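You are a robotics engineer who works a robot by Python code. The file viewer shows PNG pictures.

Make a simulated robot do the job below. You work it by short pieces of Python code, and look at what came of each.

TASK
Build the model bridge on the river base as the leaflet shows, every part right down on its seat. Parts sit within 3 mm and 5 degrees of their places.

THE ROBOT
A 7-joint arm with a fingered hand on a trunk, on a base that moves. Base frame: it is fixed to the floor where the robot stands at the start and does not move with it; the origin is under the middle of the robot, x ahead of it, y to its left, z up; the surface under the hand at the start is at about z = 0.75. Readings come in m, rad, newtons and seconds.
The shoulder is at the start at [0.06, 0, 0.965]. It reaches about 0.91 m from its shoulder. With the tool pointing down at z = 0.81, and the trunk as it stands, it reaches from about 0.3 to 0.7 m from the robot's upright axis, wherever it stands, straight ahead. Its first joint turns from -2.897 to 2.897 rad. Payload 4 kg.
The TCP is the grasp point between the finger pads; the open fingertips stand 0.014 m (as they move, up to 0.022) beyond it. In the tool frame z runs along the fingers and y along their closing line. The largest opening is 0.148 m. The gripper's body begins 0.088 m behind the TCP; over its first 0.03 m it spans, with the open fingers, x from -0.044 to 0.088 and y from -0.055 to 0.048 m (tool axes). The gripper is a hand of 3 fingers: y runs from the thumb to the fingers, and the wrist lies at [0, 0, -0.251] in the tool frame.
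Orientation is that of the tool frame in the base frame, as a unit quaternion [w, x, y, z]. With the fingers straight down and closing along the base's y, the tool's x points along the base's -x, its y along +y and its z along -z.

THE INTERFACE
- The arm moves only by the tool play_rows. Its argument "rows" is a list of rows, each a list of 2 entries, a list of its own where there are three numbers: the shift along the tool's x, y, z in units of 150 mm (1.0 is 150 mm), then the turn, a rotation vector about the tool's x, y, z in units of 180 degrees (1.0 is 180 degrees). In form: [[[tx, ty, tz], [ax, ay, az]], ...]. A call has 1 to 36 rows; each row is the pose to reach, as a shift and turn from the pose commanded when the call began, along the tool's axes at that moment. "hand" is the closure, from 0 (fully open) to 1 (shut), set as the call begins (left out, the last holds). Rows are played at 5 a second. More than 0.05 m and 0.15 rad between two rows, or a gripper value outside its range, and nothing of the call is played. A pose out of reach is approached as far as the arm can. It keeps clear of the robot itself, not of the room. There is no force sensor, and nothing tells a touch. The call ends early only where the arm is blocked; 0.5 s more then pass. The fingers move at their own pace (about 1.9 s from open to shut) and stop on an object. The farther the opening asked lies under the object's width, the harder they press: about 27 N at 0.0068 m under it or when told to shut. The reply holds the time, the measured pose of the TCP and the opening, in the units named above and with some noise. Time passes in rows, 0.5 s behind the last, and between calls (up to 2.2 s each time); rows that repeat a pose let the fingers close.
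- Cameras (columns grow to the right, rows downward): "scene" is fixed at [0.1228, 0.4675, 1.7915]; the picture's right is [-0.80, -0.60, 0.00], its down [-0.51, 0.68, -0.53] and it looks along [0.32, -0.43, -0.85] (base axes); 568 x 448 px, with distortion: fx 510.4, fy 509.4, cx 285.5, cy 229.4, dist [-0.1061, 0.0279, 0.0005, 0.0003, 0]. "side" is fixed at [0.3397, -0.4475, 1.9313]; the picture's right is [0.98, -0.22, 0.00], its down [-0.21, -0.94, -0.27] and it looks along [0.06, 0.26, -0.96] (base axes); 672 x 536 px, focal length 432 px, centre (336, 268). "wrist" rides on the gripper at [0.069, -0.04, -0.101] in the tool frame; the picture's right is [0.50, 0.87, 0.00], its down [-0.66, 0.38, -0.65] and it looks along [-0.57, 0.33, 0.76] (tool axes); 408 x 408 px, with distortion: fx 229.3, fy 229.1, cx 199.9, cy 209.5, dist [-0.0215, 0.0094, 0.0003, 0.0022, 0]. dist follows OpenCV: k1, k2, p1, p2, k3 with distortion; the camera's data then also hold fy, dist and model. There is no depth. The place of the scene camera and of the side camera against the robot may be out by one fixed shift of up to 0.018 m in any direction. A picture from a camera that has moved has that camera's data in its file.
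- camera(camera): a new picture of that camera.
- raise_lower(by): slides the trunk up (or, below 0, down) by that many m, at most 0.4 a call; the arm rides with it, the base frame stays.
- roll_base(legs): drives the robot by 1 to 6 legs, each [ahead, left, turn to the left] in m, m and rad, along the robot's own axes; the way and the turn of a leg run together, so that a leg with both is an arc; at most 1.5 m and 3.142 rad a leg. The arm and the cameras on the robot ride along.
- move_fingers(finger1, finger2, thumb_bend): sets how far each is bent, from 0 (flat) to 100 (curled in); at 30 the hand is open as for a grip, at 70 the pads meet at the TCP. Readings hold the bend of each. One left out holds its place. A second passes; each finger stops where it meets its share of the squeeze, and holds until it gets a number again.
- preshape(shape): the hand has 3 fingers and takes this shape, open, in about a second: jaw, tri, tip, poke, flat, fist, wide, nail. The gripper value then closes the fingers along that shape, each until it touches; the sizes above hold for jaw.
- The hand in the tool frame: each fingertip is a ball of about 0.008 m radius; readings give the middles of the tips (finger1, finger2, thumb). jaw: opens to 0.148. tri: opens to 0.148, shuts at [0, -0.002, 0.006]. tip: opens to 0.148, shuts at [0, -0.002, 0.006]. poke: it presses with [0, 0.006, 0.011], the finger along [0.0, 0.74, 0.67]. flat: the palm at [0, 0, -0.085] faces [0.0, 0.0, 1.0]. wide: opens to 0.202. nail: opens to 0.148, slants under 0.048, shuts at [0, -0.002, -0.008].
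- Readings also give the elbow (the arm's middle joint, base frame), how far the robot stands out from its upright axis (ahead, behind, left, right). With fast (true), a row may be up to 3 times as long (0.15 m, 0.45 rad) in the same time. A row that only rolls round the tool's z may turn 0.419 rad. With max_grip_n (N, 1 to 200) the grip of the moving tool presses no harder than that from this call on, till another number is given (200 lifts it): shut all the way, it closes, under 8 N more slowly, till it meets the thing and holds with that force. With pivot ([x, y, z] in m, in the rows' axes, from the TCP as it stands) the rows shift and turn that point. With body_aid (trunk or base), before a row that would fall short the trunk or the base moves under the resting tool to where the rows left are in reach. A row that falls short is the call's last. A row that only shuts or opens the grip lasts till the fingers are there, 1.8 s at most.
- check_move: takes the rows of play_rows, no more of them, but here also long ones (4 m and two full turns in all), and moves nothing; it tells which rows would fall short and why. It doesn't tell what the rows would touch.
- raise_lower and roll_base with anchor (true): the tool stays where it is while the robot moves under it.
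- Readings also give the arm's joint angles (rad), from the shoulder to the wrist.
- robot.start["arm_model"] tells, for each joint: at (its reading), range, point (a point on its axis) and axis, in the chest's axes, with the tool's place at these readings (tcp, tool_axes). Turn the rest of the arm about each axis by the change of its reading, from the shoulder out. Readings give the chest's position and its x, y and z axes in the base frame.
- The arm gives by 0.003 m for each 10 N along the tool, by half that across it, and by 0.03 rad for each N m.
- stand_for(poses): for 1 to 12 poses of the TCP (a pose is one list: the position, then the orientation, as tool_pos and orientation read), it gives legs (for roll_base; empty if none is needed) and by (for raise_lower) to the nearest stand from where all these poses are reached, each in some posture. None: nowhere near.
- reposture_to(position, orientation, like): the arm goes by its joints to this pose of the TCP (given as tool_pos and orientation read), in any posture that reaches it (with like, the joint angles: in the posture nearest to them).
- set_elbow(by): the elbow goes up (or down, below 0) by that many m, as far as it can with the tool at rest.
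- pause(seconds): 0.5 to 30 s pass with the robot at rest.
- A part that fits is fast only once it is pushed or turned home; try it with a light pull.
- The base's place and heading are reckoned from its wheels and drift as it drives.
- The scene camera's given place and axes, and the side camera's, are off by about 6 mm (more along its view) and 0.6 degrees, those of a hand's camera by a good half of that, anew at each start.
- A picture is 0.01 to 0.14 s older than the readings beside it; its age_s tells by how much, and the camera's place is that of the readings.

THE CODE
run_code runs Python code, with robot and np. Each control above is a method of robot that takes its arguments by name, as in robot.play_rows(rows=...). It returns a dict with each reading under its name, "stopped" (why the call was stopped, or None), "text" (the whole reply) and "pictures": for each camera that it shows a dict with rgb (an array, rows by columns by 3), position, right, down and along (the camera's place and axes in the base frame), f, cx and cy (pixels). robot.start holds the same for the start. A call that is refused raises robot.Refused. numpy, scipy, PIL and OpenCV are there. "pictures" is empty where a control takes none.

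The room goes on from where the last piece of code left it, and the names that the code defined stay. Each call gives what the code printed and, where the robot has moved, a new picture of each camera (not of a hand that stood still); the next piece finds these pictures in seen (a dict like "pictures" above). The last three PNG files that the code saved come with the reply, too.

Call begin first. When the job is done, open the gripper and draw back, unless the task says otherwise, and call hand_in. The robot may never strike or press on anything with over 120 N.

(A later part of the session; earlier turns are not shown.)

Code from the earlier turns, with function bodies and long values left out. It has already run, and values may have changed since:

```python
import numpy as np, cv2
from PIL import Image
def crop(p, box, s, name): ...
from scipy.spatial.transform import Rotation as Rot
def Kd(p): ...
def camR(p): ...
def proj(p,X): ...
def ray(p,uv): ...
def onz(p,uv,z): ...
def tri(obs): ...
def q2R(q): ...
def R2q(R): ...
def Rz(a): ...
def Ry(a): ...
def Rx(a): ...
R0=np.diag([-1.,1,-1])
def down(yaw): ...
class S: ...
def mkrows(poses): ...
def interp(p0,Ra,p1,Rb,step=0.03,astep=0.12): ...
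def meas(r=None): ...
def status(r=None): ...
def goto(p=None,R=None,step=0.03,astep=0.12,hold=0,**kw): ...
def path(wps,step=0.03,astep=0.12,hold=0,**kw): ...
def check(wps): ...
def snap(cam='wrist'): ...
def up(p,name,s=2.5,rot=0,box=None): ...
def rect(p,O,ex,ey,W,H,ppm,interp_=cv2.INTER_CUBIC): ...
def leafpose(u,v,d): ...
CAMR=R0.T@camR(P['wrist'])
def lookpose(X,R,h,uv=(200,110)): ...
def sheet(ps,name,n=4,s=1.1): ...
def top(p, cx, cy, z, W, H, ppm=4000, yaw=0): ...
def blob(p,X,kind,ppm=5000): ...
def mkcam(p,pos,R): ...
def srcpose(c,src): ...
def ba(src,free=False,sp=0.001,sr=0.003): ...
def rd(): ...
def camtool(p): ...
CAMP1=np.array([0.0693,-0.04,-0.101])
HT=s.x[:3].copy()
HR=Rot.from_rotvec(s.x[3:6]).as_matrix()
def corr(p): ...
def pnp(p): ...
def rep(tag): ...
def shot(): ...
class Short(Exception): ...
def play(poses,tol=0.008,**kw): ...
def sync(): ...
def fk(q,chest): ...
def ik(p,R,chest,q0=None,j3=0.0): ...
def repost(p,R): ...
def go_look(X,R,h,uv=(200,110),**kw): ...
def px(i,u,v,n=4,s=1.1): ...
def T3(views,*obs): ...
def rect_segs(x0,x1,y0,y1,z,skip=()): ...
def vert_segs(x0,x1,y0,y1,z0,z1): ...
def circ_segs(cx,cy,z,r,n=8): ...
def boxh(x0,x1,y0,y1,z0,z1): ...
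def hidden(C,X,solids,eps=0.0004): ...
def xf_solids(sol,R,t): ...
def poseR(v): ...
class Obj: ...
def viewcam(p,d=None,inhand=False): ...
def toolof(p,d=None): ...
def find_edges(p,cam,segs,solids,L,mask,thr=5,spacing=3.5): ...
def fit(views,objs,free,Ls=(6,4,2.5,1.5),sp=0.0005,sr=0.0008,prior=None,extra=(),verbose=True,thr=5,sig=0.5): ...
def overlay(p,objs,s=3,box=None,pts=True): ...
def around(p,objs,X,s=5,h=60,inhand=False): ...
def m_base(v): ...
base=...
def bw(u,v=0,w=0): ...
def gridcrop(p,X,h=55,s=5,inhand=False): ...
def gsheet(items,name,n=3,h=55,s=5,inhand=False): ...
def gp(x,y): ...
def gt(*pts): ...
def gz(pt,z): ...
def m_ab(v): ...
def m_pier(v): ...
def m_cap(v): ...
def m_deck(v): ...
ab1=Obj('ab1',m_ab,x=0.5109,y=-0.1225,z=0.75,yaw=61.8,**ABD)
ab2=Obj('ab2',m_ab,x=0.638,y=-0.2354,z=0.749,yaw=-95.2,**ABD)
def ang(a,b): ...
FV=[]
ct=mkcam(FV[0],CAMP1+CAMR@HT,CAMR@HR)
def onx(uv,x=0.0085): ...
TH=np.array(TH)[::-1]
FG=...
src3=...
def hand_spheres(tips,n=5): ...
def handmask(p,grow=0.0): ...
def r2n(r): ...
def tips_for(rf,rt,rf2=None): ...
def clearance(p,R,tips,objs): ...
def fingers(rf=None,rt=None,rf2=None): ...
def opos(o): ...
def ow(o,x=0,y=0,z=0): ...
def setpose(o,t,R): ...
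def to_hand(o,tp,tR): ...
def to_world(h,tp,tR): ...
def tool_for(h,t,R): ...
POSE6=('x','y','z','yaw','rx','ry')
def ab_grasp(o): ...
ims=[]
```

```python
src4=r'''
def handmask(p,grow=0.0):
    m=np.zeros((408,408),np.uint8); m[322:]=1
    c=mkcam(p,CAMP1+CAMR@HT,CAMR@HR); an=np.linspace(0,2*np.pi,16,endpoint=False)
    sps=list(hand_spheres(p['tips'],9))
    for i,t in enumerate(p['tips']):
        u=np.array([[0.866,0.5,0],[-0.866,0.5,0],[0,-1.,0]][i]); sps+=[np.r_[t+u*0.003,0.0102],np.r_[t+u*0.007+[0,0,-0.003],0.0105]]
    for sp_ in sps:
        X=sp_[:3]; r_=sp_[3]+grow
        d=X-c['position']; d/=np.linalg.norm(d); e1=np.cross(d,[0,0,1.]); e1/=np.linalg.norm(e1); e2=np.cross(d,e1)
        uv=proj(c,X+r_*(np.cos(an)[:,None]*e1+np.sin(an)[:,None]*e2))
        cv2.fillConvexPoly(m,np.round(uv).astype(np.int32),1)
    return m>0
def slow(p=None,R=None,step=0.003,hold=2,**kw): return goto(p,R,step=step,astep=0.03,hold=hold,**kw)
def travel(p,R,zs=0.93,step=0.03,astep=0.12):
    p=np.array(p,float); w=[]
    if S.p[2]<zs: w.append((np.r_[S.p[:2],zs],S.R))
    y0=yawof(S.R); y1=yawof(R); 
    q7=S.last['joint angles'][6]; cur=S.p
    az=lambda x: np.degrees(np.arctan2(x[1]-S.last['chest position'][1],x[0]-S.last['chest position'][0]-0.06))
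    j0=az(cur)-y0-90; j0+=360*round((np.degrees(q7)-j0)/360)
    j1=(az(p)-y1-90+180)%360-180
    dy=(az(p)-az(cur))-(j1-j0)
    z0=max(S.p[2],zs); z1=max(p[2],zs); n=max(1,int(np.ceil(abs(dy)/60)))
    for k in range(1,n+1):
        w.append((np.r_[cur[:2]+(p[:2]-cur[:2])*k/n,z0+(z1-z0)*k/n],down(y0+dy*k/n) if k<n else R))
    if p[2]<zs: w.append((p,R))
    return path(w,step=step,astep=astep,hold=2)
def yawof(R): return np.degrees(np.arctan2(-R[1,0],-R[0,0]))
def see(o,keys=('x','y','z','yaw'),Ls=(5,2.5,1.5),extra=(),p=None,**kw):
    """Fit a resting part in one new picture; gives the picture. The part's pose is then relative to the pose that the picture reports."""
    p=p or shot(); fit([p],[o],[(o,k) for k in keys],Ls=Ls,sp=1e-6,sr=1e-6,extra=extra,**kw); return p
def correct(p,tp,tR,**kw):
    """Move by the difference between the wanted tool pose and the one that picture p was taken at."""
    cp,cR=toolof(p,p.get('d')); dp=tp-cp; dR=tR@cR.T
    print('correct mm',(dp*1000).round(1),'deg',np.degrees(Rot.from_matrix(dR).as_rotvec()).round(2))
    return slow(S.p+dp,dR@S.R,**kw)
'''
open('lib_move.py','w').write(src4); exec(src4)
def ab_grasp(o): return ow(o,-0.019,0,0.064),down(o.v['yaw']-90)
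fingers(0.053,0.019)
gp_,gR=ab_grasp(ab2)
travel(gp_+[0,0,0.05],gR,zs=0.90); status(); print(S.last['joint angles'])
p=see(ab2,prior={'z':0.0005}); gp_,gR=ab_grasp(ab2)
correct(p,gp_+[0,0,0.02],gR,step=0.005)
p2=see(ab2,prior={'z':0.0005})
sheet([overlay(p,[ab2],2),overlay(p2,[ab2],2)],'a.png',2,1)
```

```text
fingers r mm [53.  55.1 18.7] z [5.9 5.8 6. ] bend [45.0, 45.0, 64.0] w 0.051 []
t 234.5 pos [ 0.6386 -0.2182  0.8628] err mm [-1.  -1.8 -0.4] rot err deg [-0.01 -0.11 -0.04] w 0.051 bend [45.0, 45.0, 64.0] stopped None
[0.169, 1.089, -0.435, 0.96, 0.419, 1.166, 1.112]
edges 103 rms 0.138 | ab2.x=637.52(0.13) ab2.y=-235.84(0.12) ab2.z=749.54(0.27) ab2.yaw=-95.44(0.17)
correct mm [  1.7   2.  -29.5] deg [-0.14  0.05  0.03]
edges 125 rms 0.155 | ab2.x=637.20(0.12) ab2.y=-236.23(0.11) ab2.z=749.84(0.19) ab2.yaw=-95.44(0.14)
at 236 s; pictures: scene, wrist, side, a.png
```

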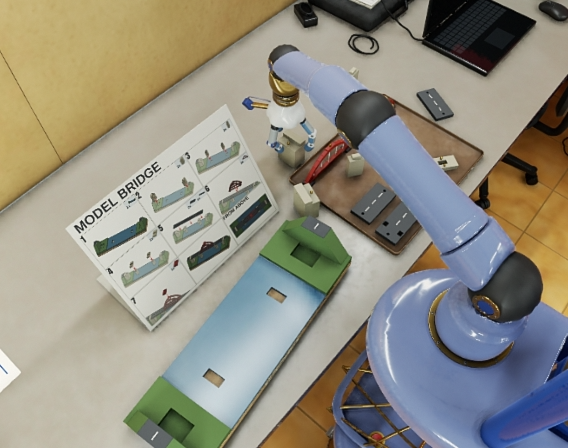

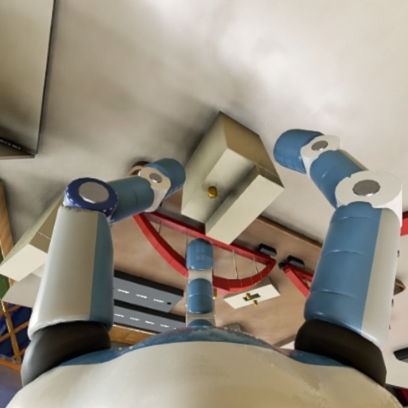

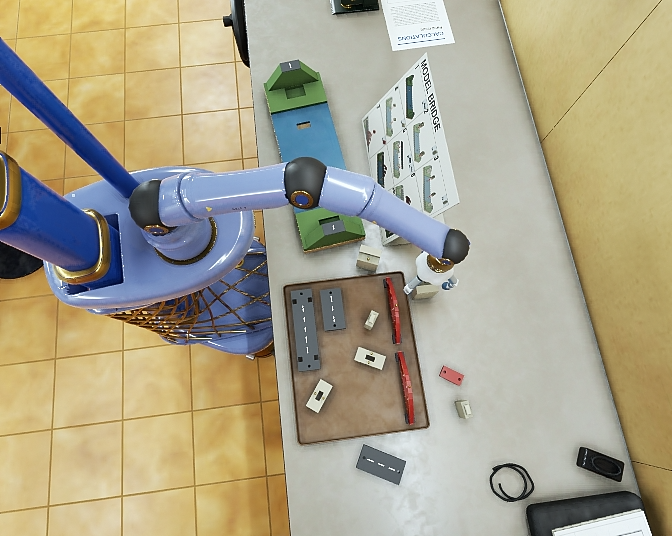

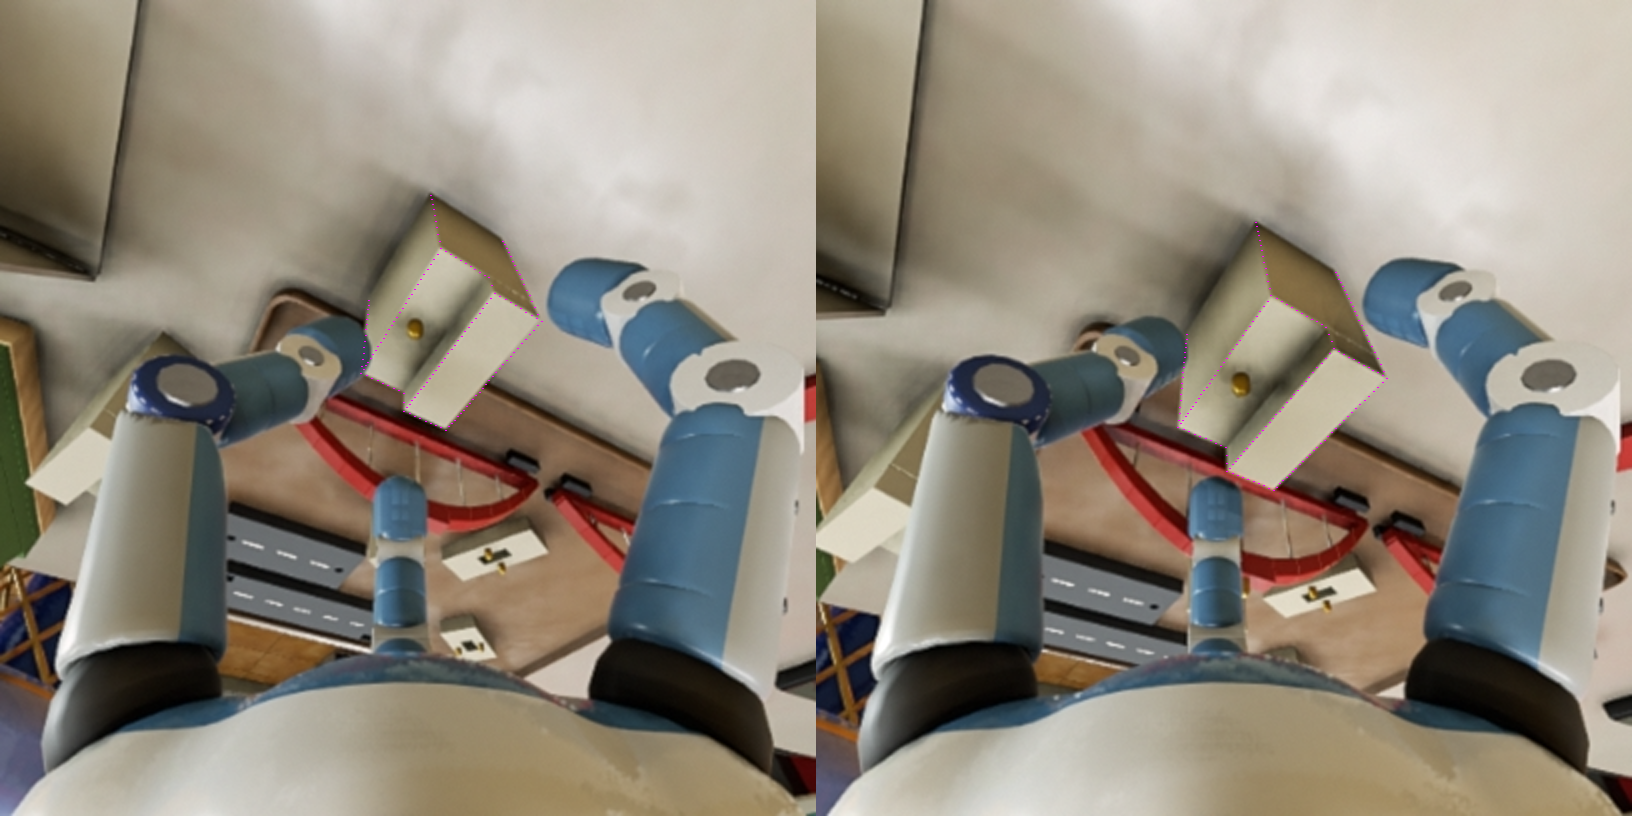

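```python
gp_,gR=ab_grasp(ab2); correct(p2,gp_,gR)
p=see(ab2,prior={'z':0.0005}); h=to_hand(ab2,*toolof(p)); print({k:round(h.v[k],4) for k in POSE6})
def inhand(h,p=None,Ls=(4,2.5,1.5),keys=POSE6,**kw):
    p=p or shot(); fit([p],[h],[(h,k) for k in keys],Ls=Ls,**kw); return p
fingers(0.0455,0.0105); pa=inhand(h)
fingers(0.0395,0.0085); pb=inhand(h)
sheet([overlay(pa,[h],3,(70,70,340,300)),overlay(pb,[h],3,(70,70,340,300))],'a.png',2,1)
```

```text
correct mm [  0.2  -1.3 -19.2] deg [-0.08  0.06  0.02]
edges 131 rms 0.147 | ab2.x=638.51(0.10) ab2.y=-233.63(0.10) ab2.z=749.39(0.16) ab2.yaw=-95.55(0.14)
{'x': np.float64(0.0001), 'y': np.float64(0.0184), 'z': np.float64(-0.0645), 'yaw': np.float64(89.8367), 'rx': np.float64(0.1233), 'ry': np.float64(0.2428)}
fingers r mm [47.4 47.1 12.2] z [6.5 6.1 5.9] bend [49.0, 48.0, 68.0] w 0.0387 []
edges 120 rms 0.15 | ab2H.x=0.21(0.32) ab2H.y=18.65(0.41) ab2H.z=-64.48(0.19) ab2H.yaw=89.80(0.16) ab2H.rx=0.05(0.20) ab2H.ry=0.14(0.28)
fingers r mm [39.7 40.2 10.9] z [6.6 6.3 6.6] bend [53.0, 52.0, 69.0] w 0.031 []
edges 108 rms 0.137 | ab2H.x=-0.63(0.44) ab2H.y=17.28(0.42) ab2H.z=-64.50(0.21) ab2H.yaw=89.77(0.18) ab2H.rx=0.03(0.27) ab2H.ry=0.32(0.28)
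at 241 s; pictures: scene, wrist, side, a.png
```

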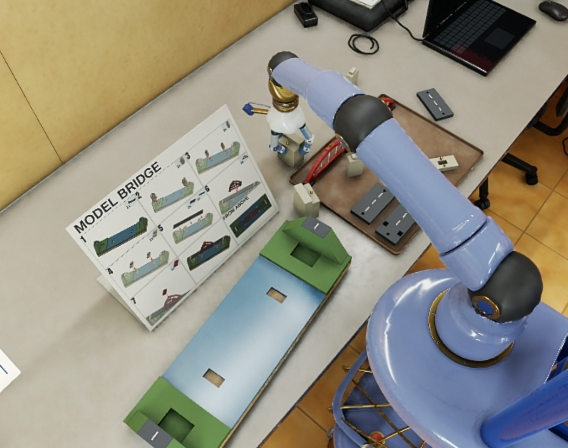

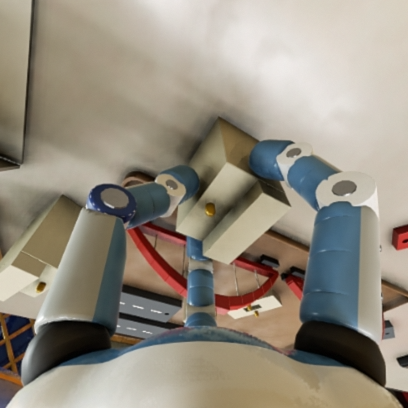

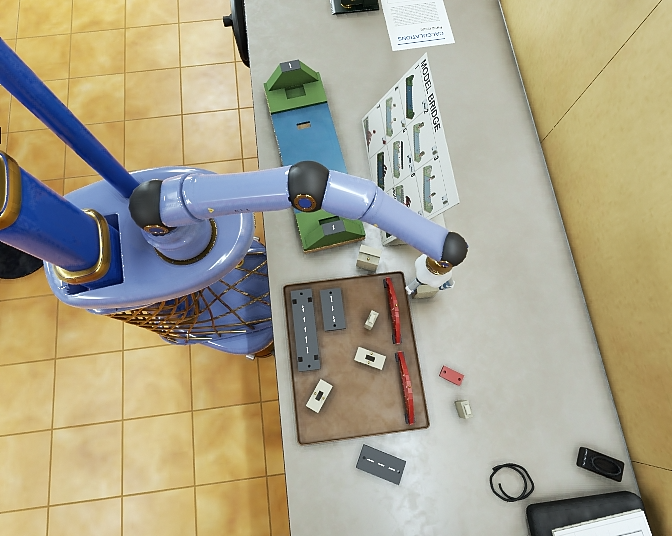

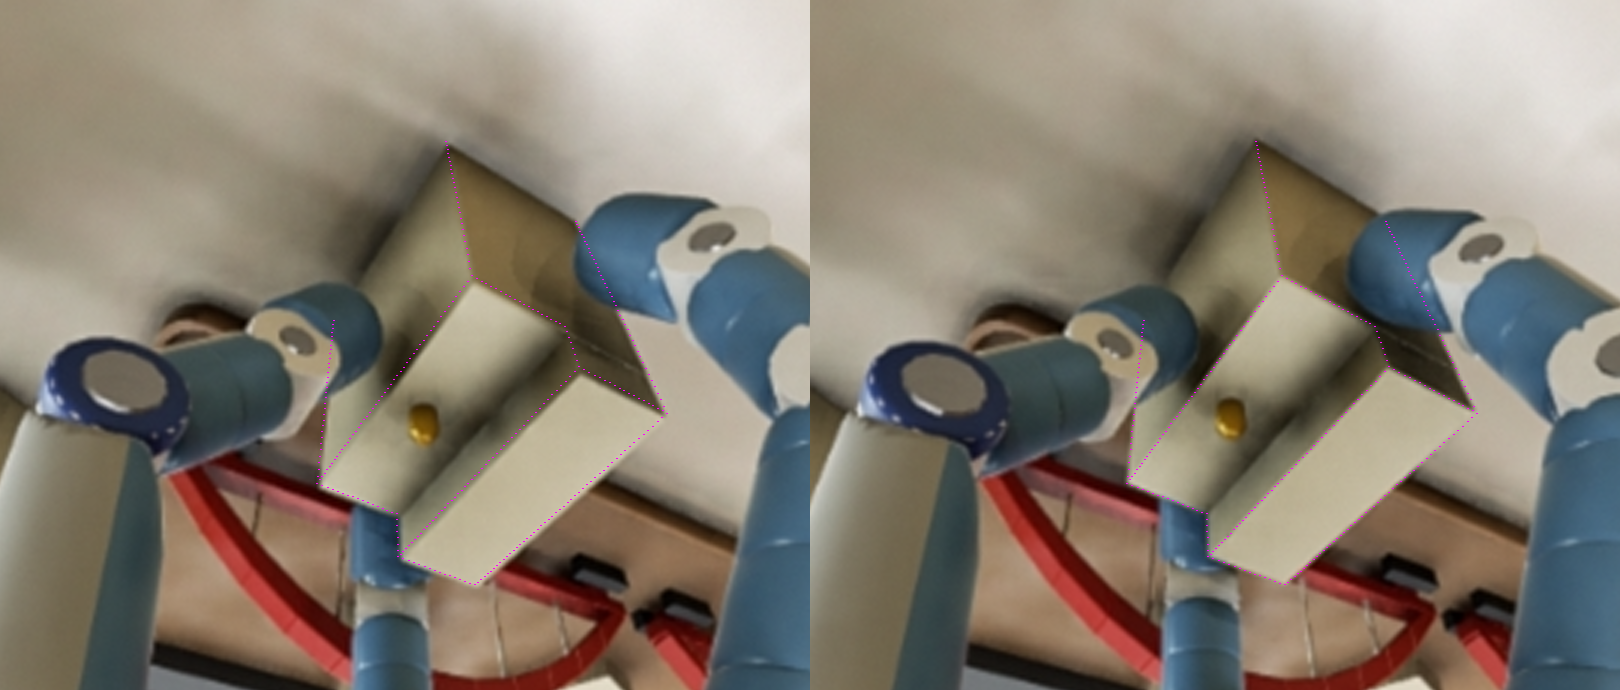

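```python
slow(S.p+[0,0,0.012]); pa=inhand(h); print(S.last['fingertips'])
slow(S.p+[0,0,0.05],step=0.006); pb=inhand(h); status()
sheet([overlay(pa,[h],3,(70,70,340,300)),overlay(pb,[h],3,(70,70,340,300))],'a.png',2,1)
```

```text
edges 102 rms 0.133 | ab2H.x=-0.68(0.45) ab2H.y=18.77(0.41) ab2H.z=-64.85(0.21) ab2H.yaw=90.25(0.18) ab2H.rx=0.17(0.27) ab2H.ry=-0.89(0.27)
[[0.0342, 0.0202, 0.0066], [-0.0349, 0.0209, 0.0072], [0.0001, -0.0109, 0.0066]]
edges 103 rms 0.127 | ab2H.x=-0.66(0.44) ab2H.y=18.85(0.35) ab2H.z=-64.83(0.20) ab2H.yaw=90.27(0.18) ab2H.rx=0.13(0.26) ab2H.ry=-0.98(0.22)
t 244.8 pos [ 0.6435 -0.2167  0.8764] err mm [ 2. -1.  0.] rot err deg [-0.11  0.13  0.03] w 0.0307 bend [53.0, 52.0, 69.0] stopped None
at 245 s; pictures: scene, wrist, side, a.png
```

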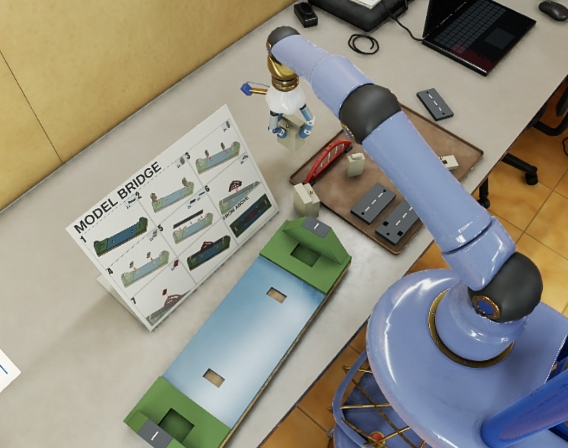

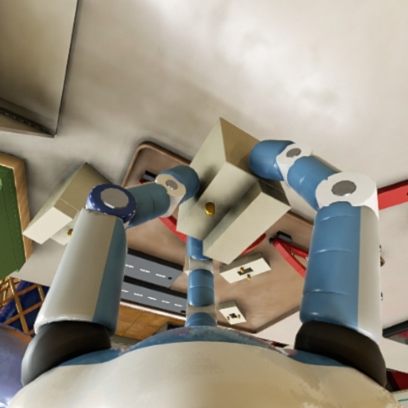

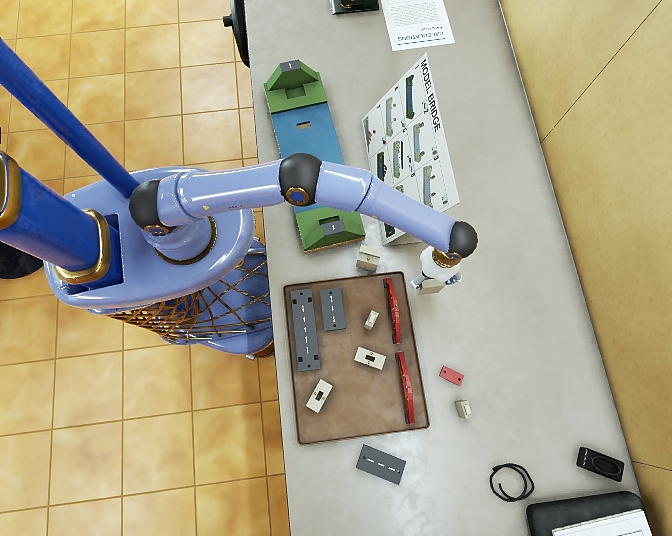

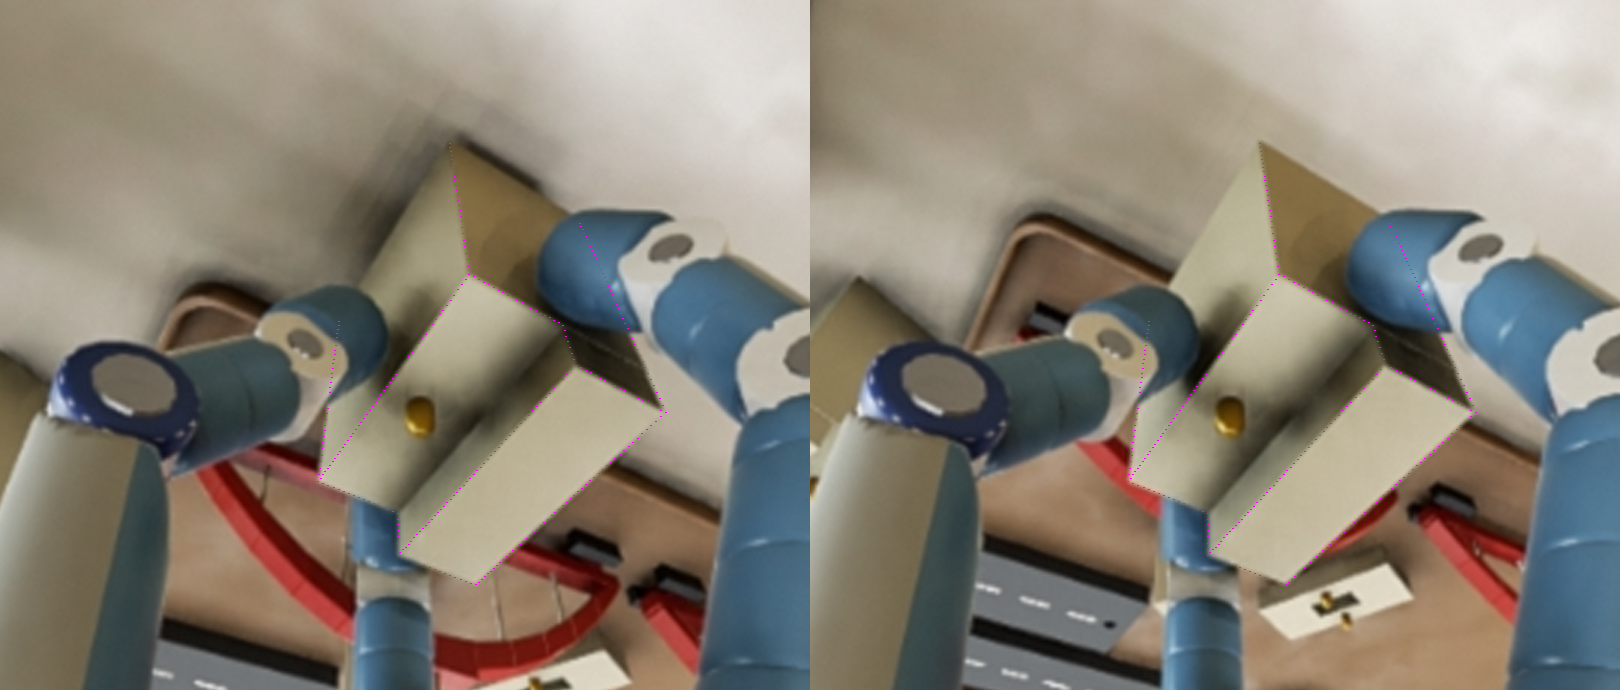

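```python
src5=r'''
def m_ab(v):
    l,w,h,H,xw=v['l']/2,v['w']/2,v['h'],v['H'],v['xw']
    segs=rect_segs(-l,xw,-w,w,h,skip=(1,))+rect_segs(xw,l,-w,w,H)+[((-l,y,v.get('z0',0.004)),(-l,y,h)) for y in(-w,w)]+[((l,y,v.get('z0',0.004)),(l,y,H)) for y in(-w,w)]+[((xw,y,h),(xw,y,H)) for y in(-w,w)]
    if v.get('bottom',0): segs+=rect_segs(-l,l,-w,w,v['zc'])
    return segs,[boxh(-l,l,-w,w,0,h),boxh(xw,l,-w,w,0,H)]
def bw(u,v=0,w=0): return ow(base,u,v,w)
def seat(u,v,w,dyaw=0): return bw(u,v,w),Rz(base.v['yaw']+dyaw)
def rel(o,t,R):
    d=Rz(base.v['yaw']).T@(opos(o)-t); a=np.degrees(Rz(base.v['yaw']).T@Rot.from_matrix(poseR(o.v)@R.T).as_rotvec())
    return d*1000,a
def look_place(h,t,R,statics,p=None,Ls=(4,2.5,1.5),keys=POSE6,prior=None,verbose=False,**kw):
    p=p or shot()
    fit([p],[h]+list(statics),[(h,k) for k in keys],Ls=Ls,sp=0.002,sr=0.002,prior=prior,verbose=verbose,**kw)
    o=to_world(h,*toolof(p,p['d'])); d,a=rel(o,t,R); p['h']=dict(h.v); p['rel']=(d,a)
    print('part-seat u,v,w mm',d.round(2),'rot',a.round(2),'| inhand',(opos(h)*1000).round(1),np.round([h.v[k] for k in('yaw','rx','ry')],2),'| d',(p['d'][:3]*1000).round(1),'cmd-true',((S.p-toolof(p,p['d'])[0])*1000).round(1))
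    return p
def servo(p,h,t,R,off=(0,0,0),**kw):
    tp,tR=tool_for(h,t+Rz(base.v['yaw'])@np.array(off,float),R); return correct(p,tp,tR,**kw)
'''
open('lib_place.py','w').write(src5); exec(src5)
for o in(ab1,ab2,h): o.model=m_ab
h.v.update(bottom=1,zc=0.002); inhand(h,pb,keys=POSE6+('zc',))
tA,RA=seat(-0.2252,0,0.030,180)
tp,tR=tool_for(h,tA+Rz(base.v['yaw'])@np.array([0.008,0,0.025]),RA); print(tp)
path([((0.62,-0.217,0.96),None),((0.5,-0.18,0.96),None)],step=0.02)
travel(np.r_[tp[:2],0.96],tR,zs=0.96,step=0.02)
p=look_place(h,tA,RA,[base])
servo(p,h,tA,RA,(0.008,0,0.020),step=0.006)
p=look_place(h,tA,RA,[base])
Image.fromarray(overlay(p,[h,base],3.5)).save('a.png')
```

```text
edges 131 rms 0.135 | ab2H.x=-0.91(0.39) ab2H.y=18.89(0.33) ab2H.z=-64.81(0.20) ab2H.yaw=90.40(0.14) ab2H.rx=0.30(0.23) ab2H.ry=-1.01(0.20) ab2H.zc=1.38(1.27)
[0.4279 0.0233 0.8701]
part-seat u,v,w mm [ 12.13  -7.79 118.38] rot [-4.22 -1.38  5.23] | inhand [ -8.5  15.9 -61.6] [95.85  4.49 -0.1 ] | d [ 0.4 -0.7  0.1] cmd-true [-0.2 -1.1 -0.4]
correct mm [ -1.7  -2.2 -98.4] deg [-1.53  4.17 -5.23]
Traceback (most recent call last):
  File "code34", line 30, in <module>
    servo(p,h,tA,RA,(0.008,0,0.020),step=0.006)
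    ~~~~~^^^^^^^^^^^^^^^^^^^^^^^^^^^^^^^^^^^^^^
  File "code3", line 37, in goto
    return play(interp(S.p,S.R,p,R,step,astep)+[(p,R)]*hold,**kw)
  File "code16", line 12, in play
    raise Short(f"stopped={r['stopped']} err={e:.4f} {ea:.3f} at {p} joints {r['joint angles']}")
Short: stopped=None err=0.0105 0.035 at [0.4318 0.0226 0.8703] joints [-0.426, 0.483, -0.417, 2.122, 0.295, 0.642, 1.424]
at 255 s; pictures: scene, wrist, side
```

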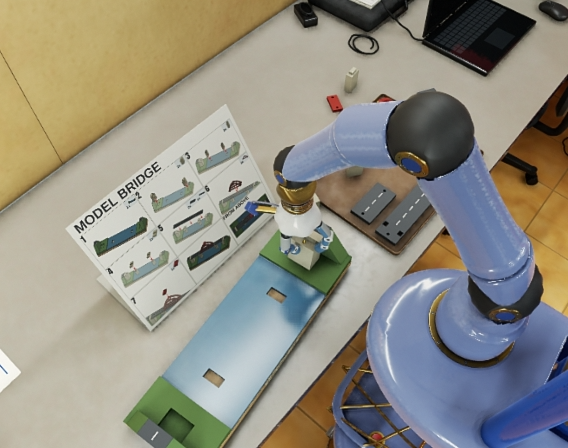

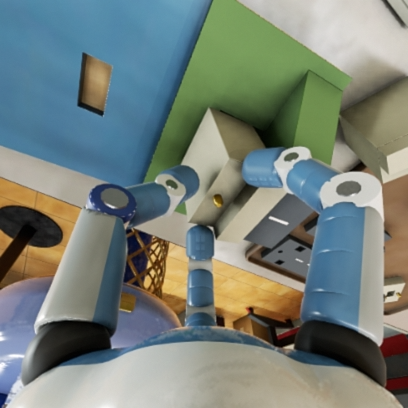

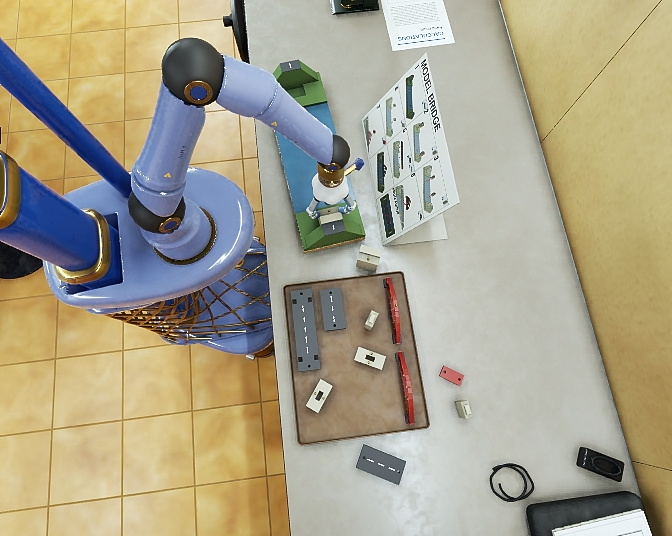

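```python
print(S.last['text'])
p_prev=p
q=dict(seen['wrist']); q['tips']=np.array(S.last['fingertips'])
sheet([overlay(pb,[h],3,(70,70,340,300)),overlay(p,[h],3,(70,70,340,300)),overlay(q,[h,base],3,(70,70,340,300))],'a.png',2,1)
crop(seen['scene'],(250,190,370,300),7,'b.png')
```

```text
clock: 254.9
tool_pos: [0.4318, 0.0226, 0.8703]
orientation: [0.01, 0.999, -0.025, -0.024]
width: 0.0257
shape: fingers
bend: [57.0, 53.0, 69.0]
fingertips: [[0.0299, 0.0175, 0.0008], [-0.0343, 0.0194, 0.0064], [0.0001, -0.0109, 0.0066]]
joint angles: [-0.426, 0.483, -0.417, 2.122, 0.295, 0.642, 1.424]
elbow: [0.2354, 0.0642, 1.3674]
joints allow a turn about the tool's z of: [2.269, -5.585]
trunk travel left (down, up): [-0.52, 0.07]
robot x, y, heading: [0.003, 0.0005, -0.002]
stands out: [0.533, 0.285, 0.322, 0.261]
chest position: [-0.0, 0.0008, 1.0851]
chest axes: [[1.0, -0.0002, 0.0004], [0.0002, 1.0, -0.0004], [-0.0004, 0.0004, 1.0]]
at 255 s; pictures: a.png, b.png
```

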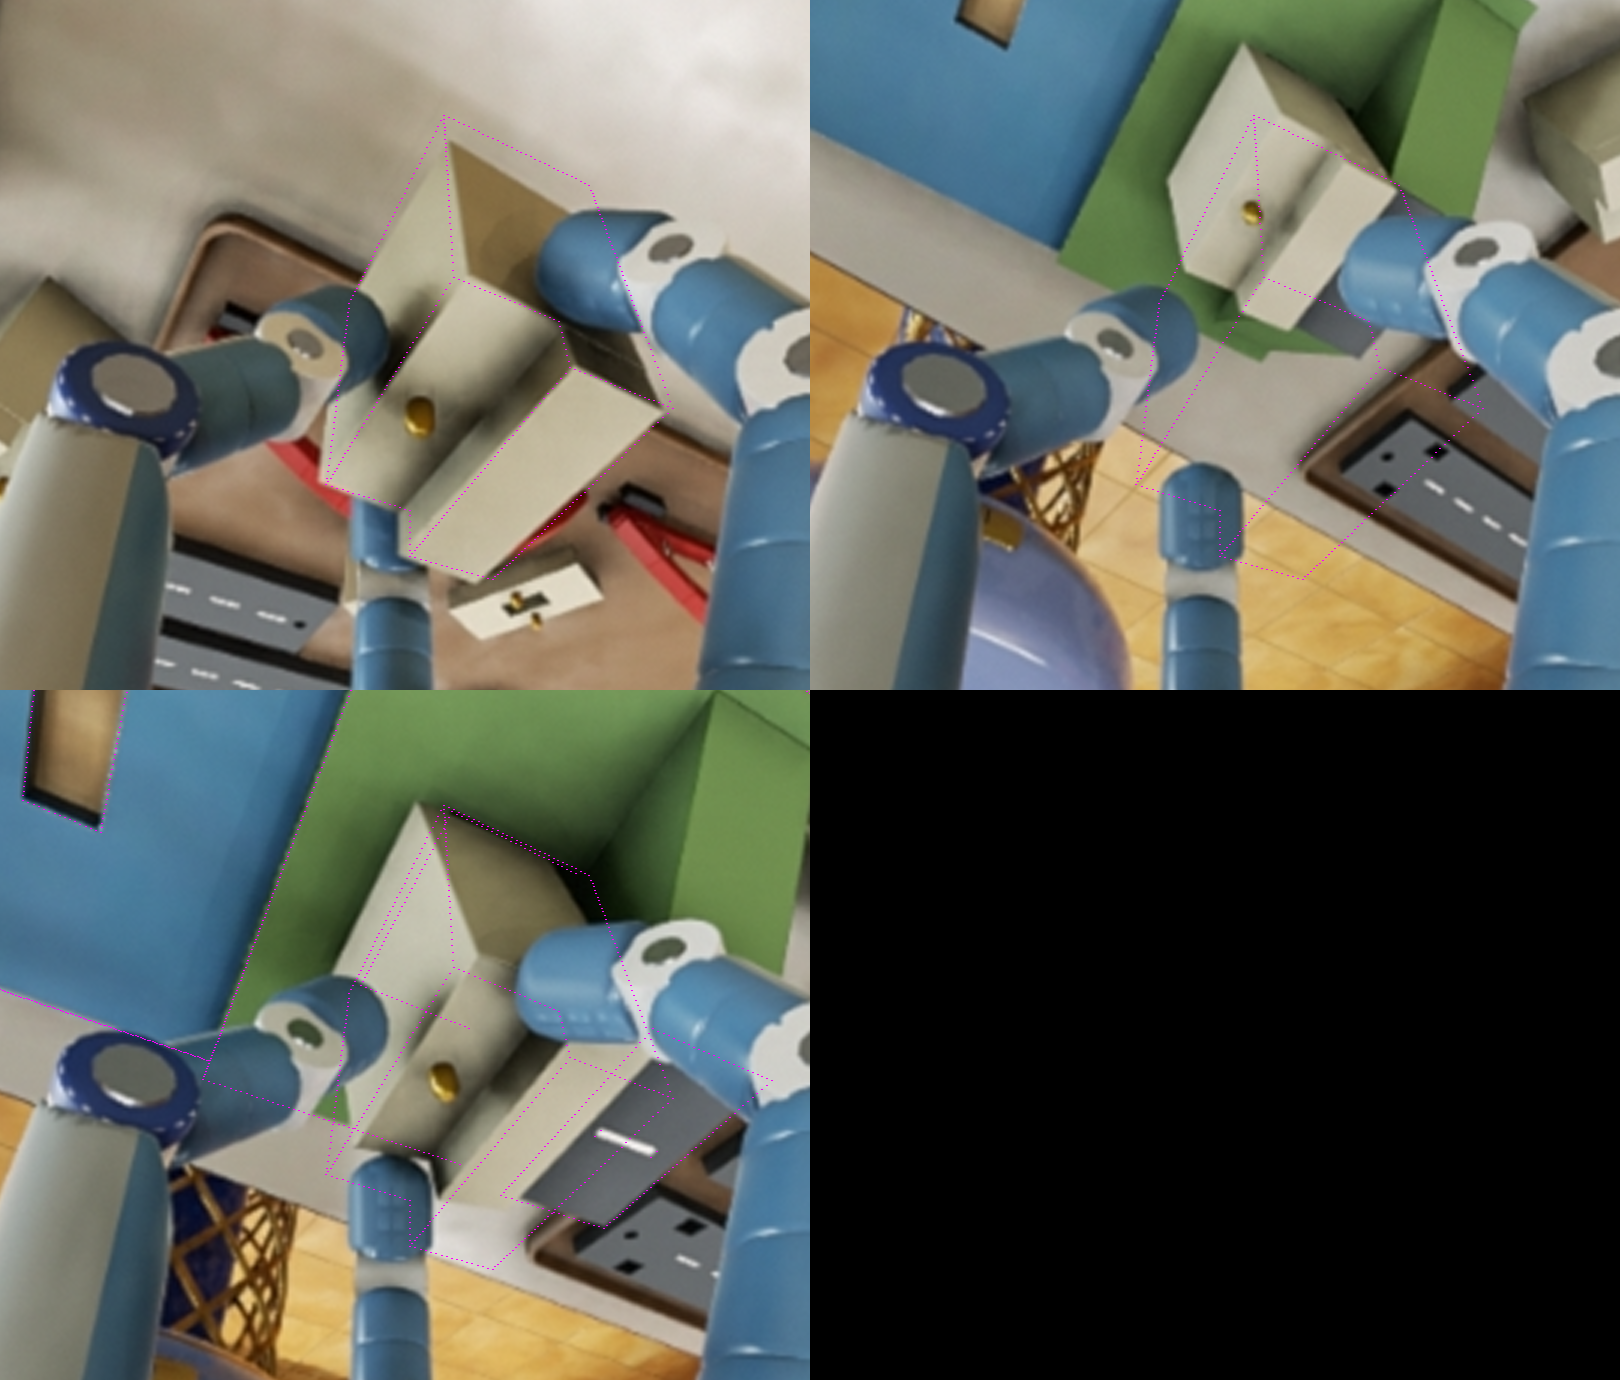

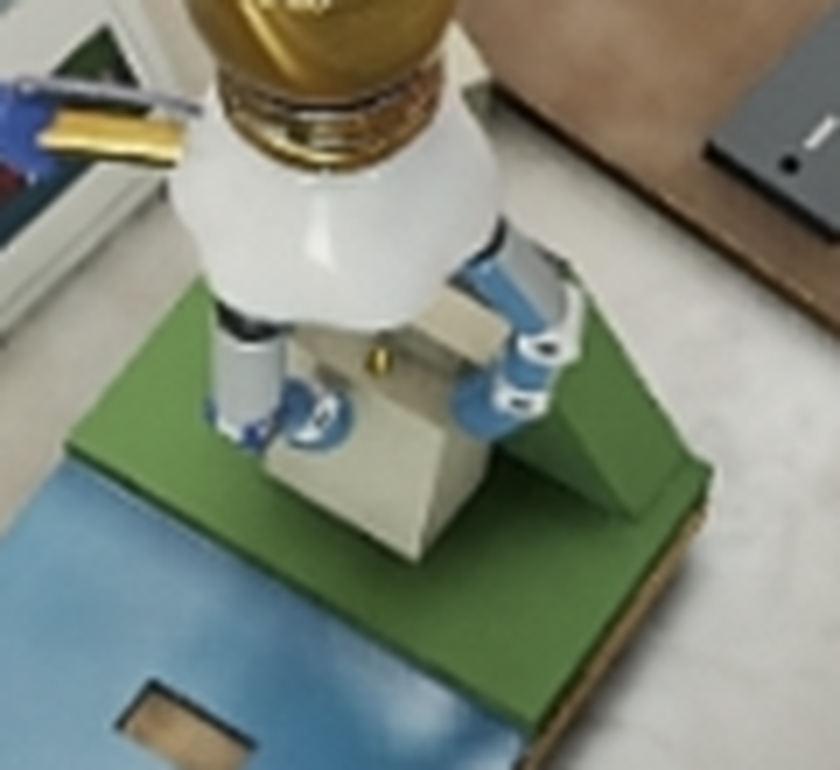

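```python
MISHAPS=['abutment 2 slipped from the grip about 10 cm above its socket, landed leaning on the hill; a finger then pressed on it (arm 10 mm short)']
try: slow(S.p+[0,0,0.045],step=0.005,tol=0.02)
except Short as e: print(e)
status(); sync(); print(S.last['fingertips'])
slow(S.p+[0,0,0.02],down(-178),step=0.005); fingers(0.075,0.075)
V1=[shot()]
for yaw in(-120,-60): V1.append(go_look((0.43,0.0,0.82),down(yaw),0.92,uv=(200,140)))
sheet([overlay(v,[base],2) for v in V1],'a.png',3,0.75)
```

```text
t 257.2 pos [0.4276 0.0209 0.9072] err mm [-4.2 -1.7 -8.1] rot err deg [ 0.83  1.69 -0.49] w 0.0305 bend [53.0, 53.0, 69.0] stopped None
[[0.0347, 0.0201, 0.0053], [-0.0334, 0.0201, 0.0058], [0.0001, -0.0109, 0.0066]]
fingers r mm [76.5 76.2 77.2] z [6.6 5.8 6.7] bend [33.0, 33.0, 33.0] w 0.1174 []
at 266 s; pictures: scene, wrist, side, a.png
```

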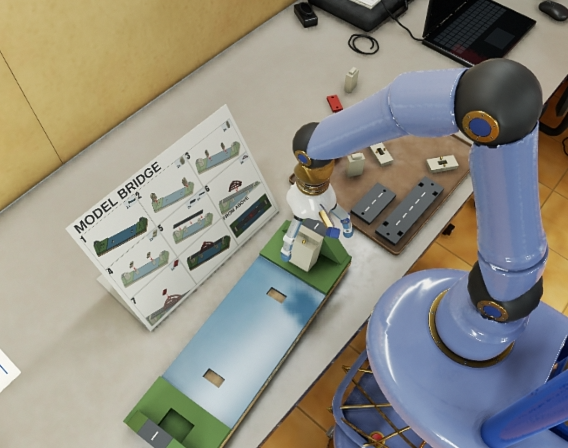

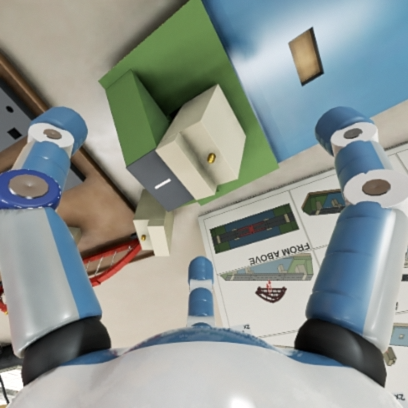

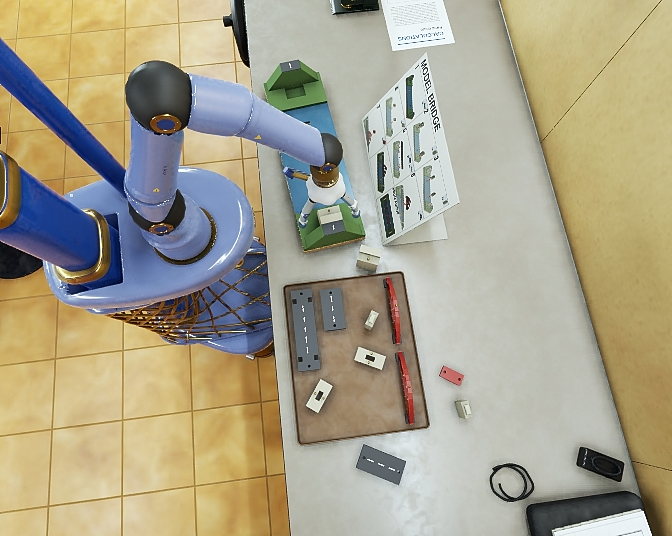

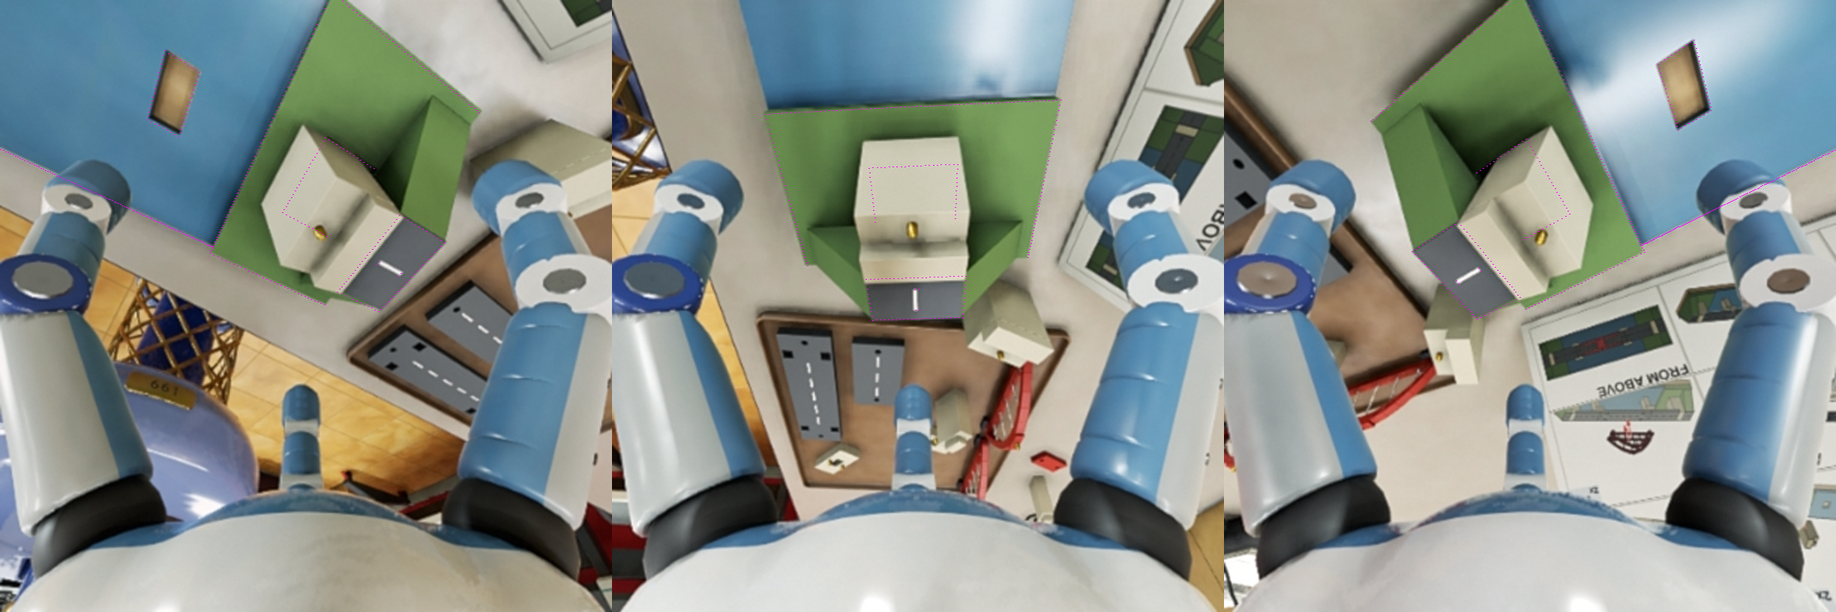

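```python
ab2.v.update(bottom=1,zc=0.002)
setpose(ab2,bw(-0.2252+0.018,0,0.040),Rz(base.v['yaw']+180)@Ry(15))
gsheet([(v,ow(ab2,0,0,0.05)) for v in V1],'b.png',h=75,s=4)
sheet([around(v,[ab2],ow(ab2,0,0,0.05),4,75) for v in V1],'a.png',3,1)
```

```text
at 266 s; pictures: b.png, a.png
```

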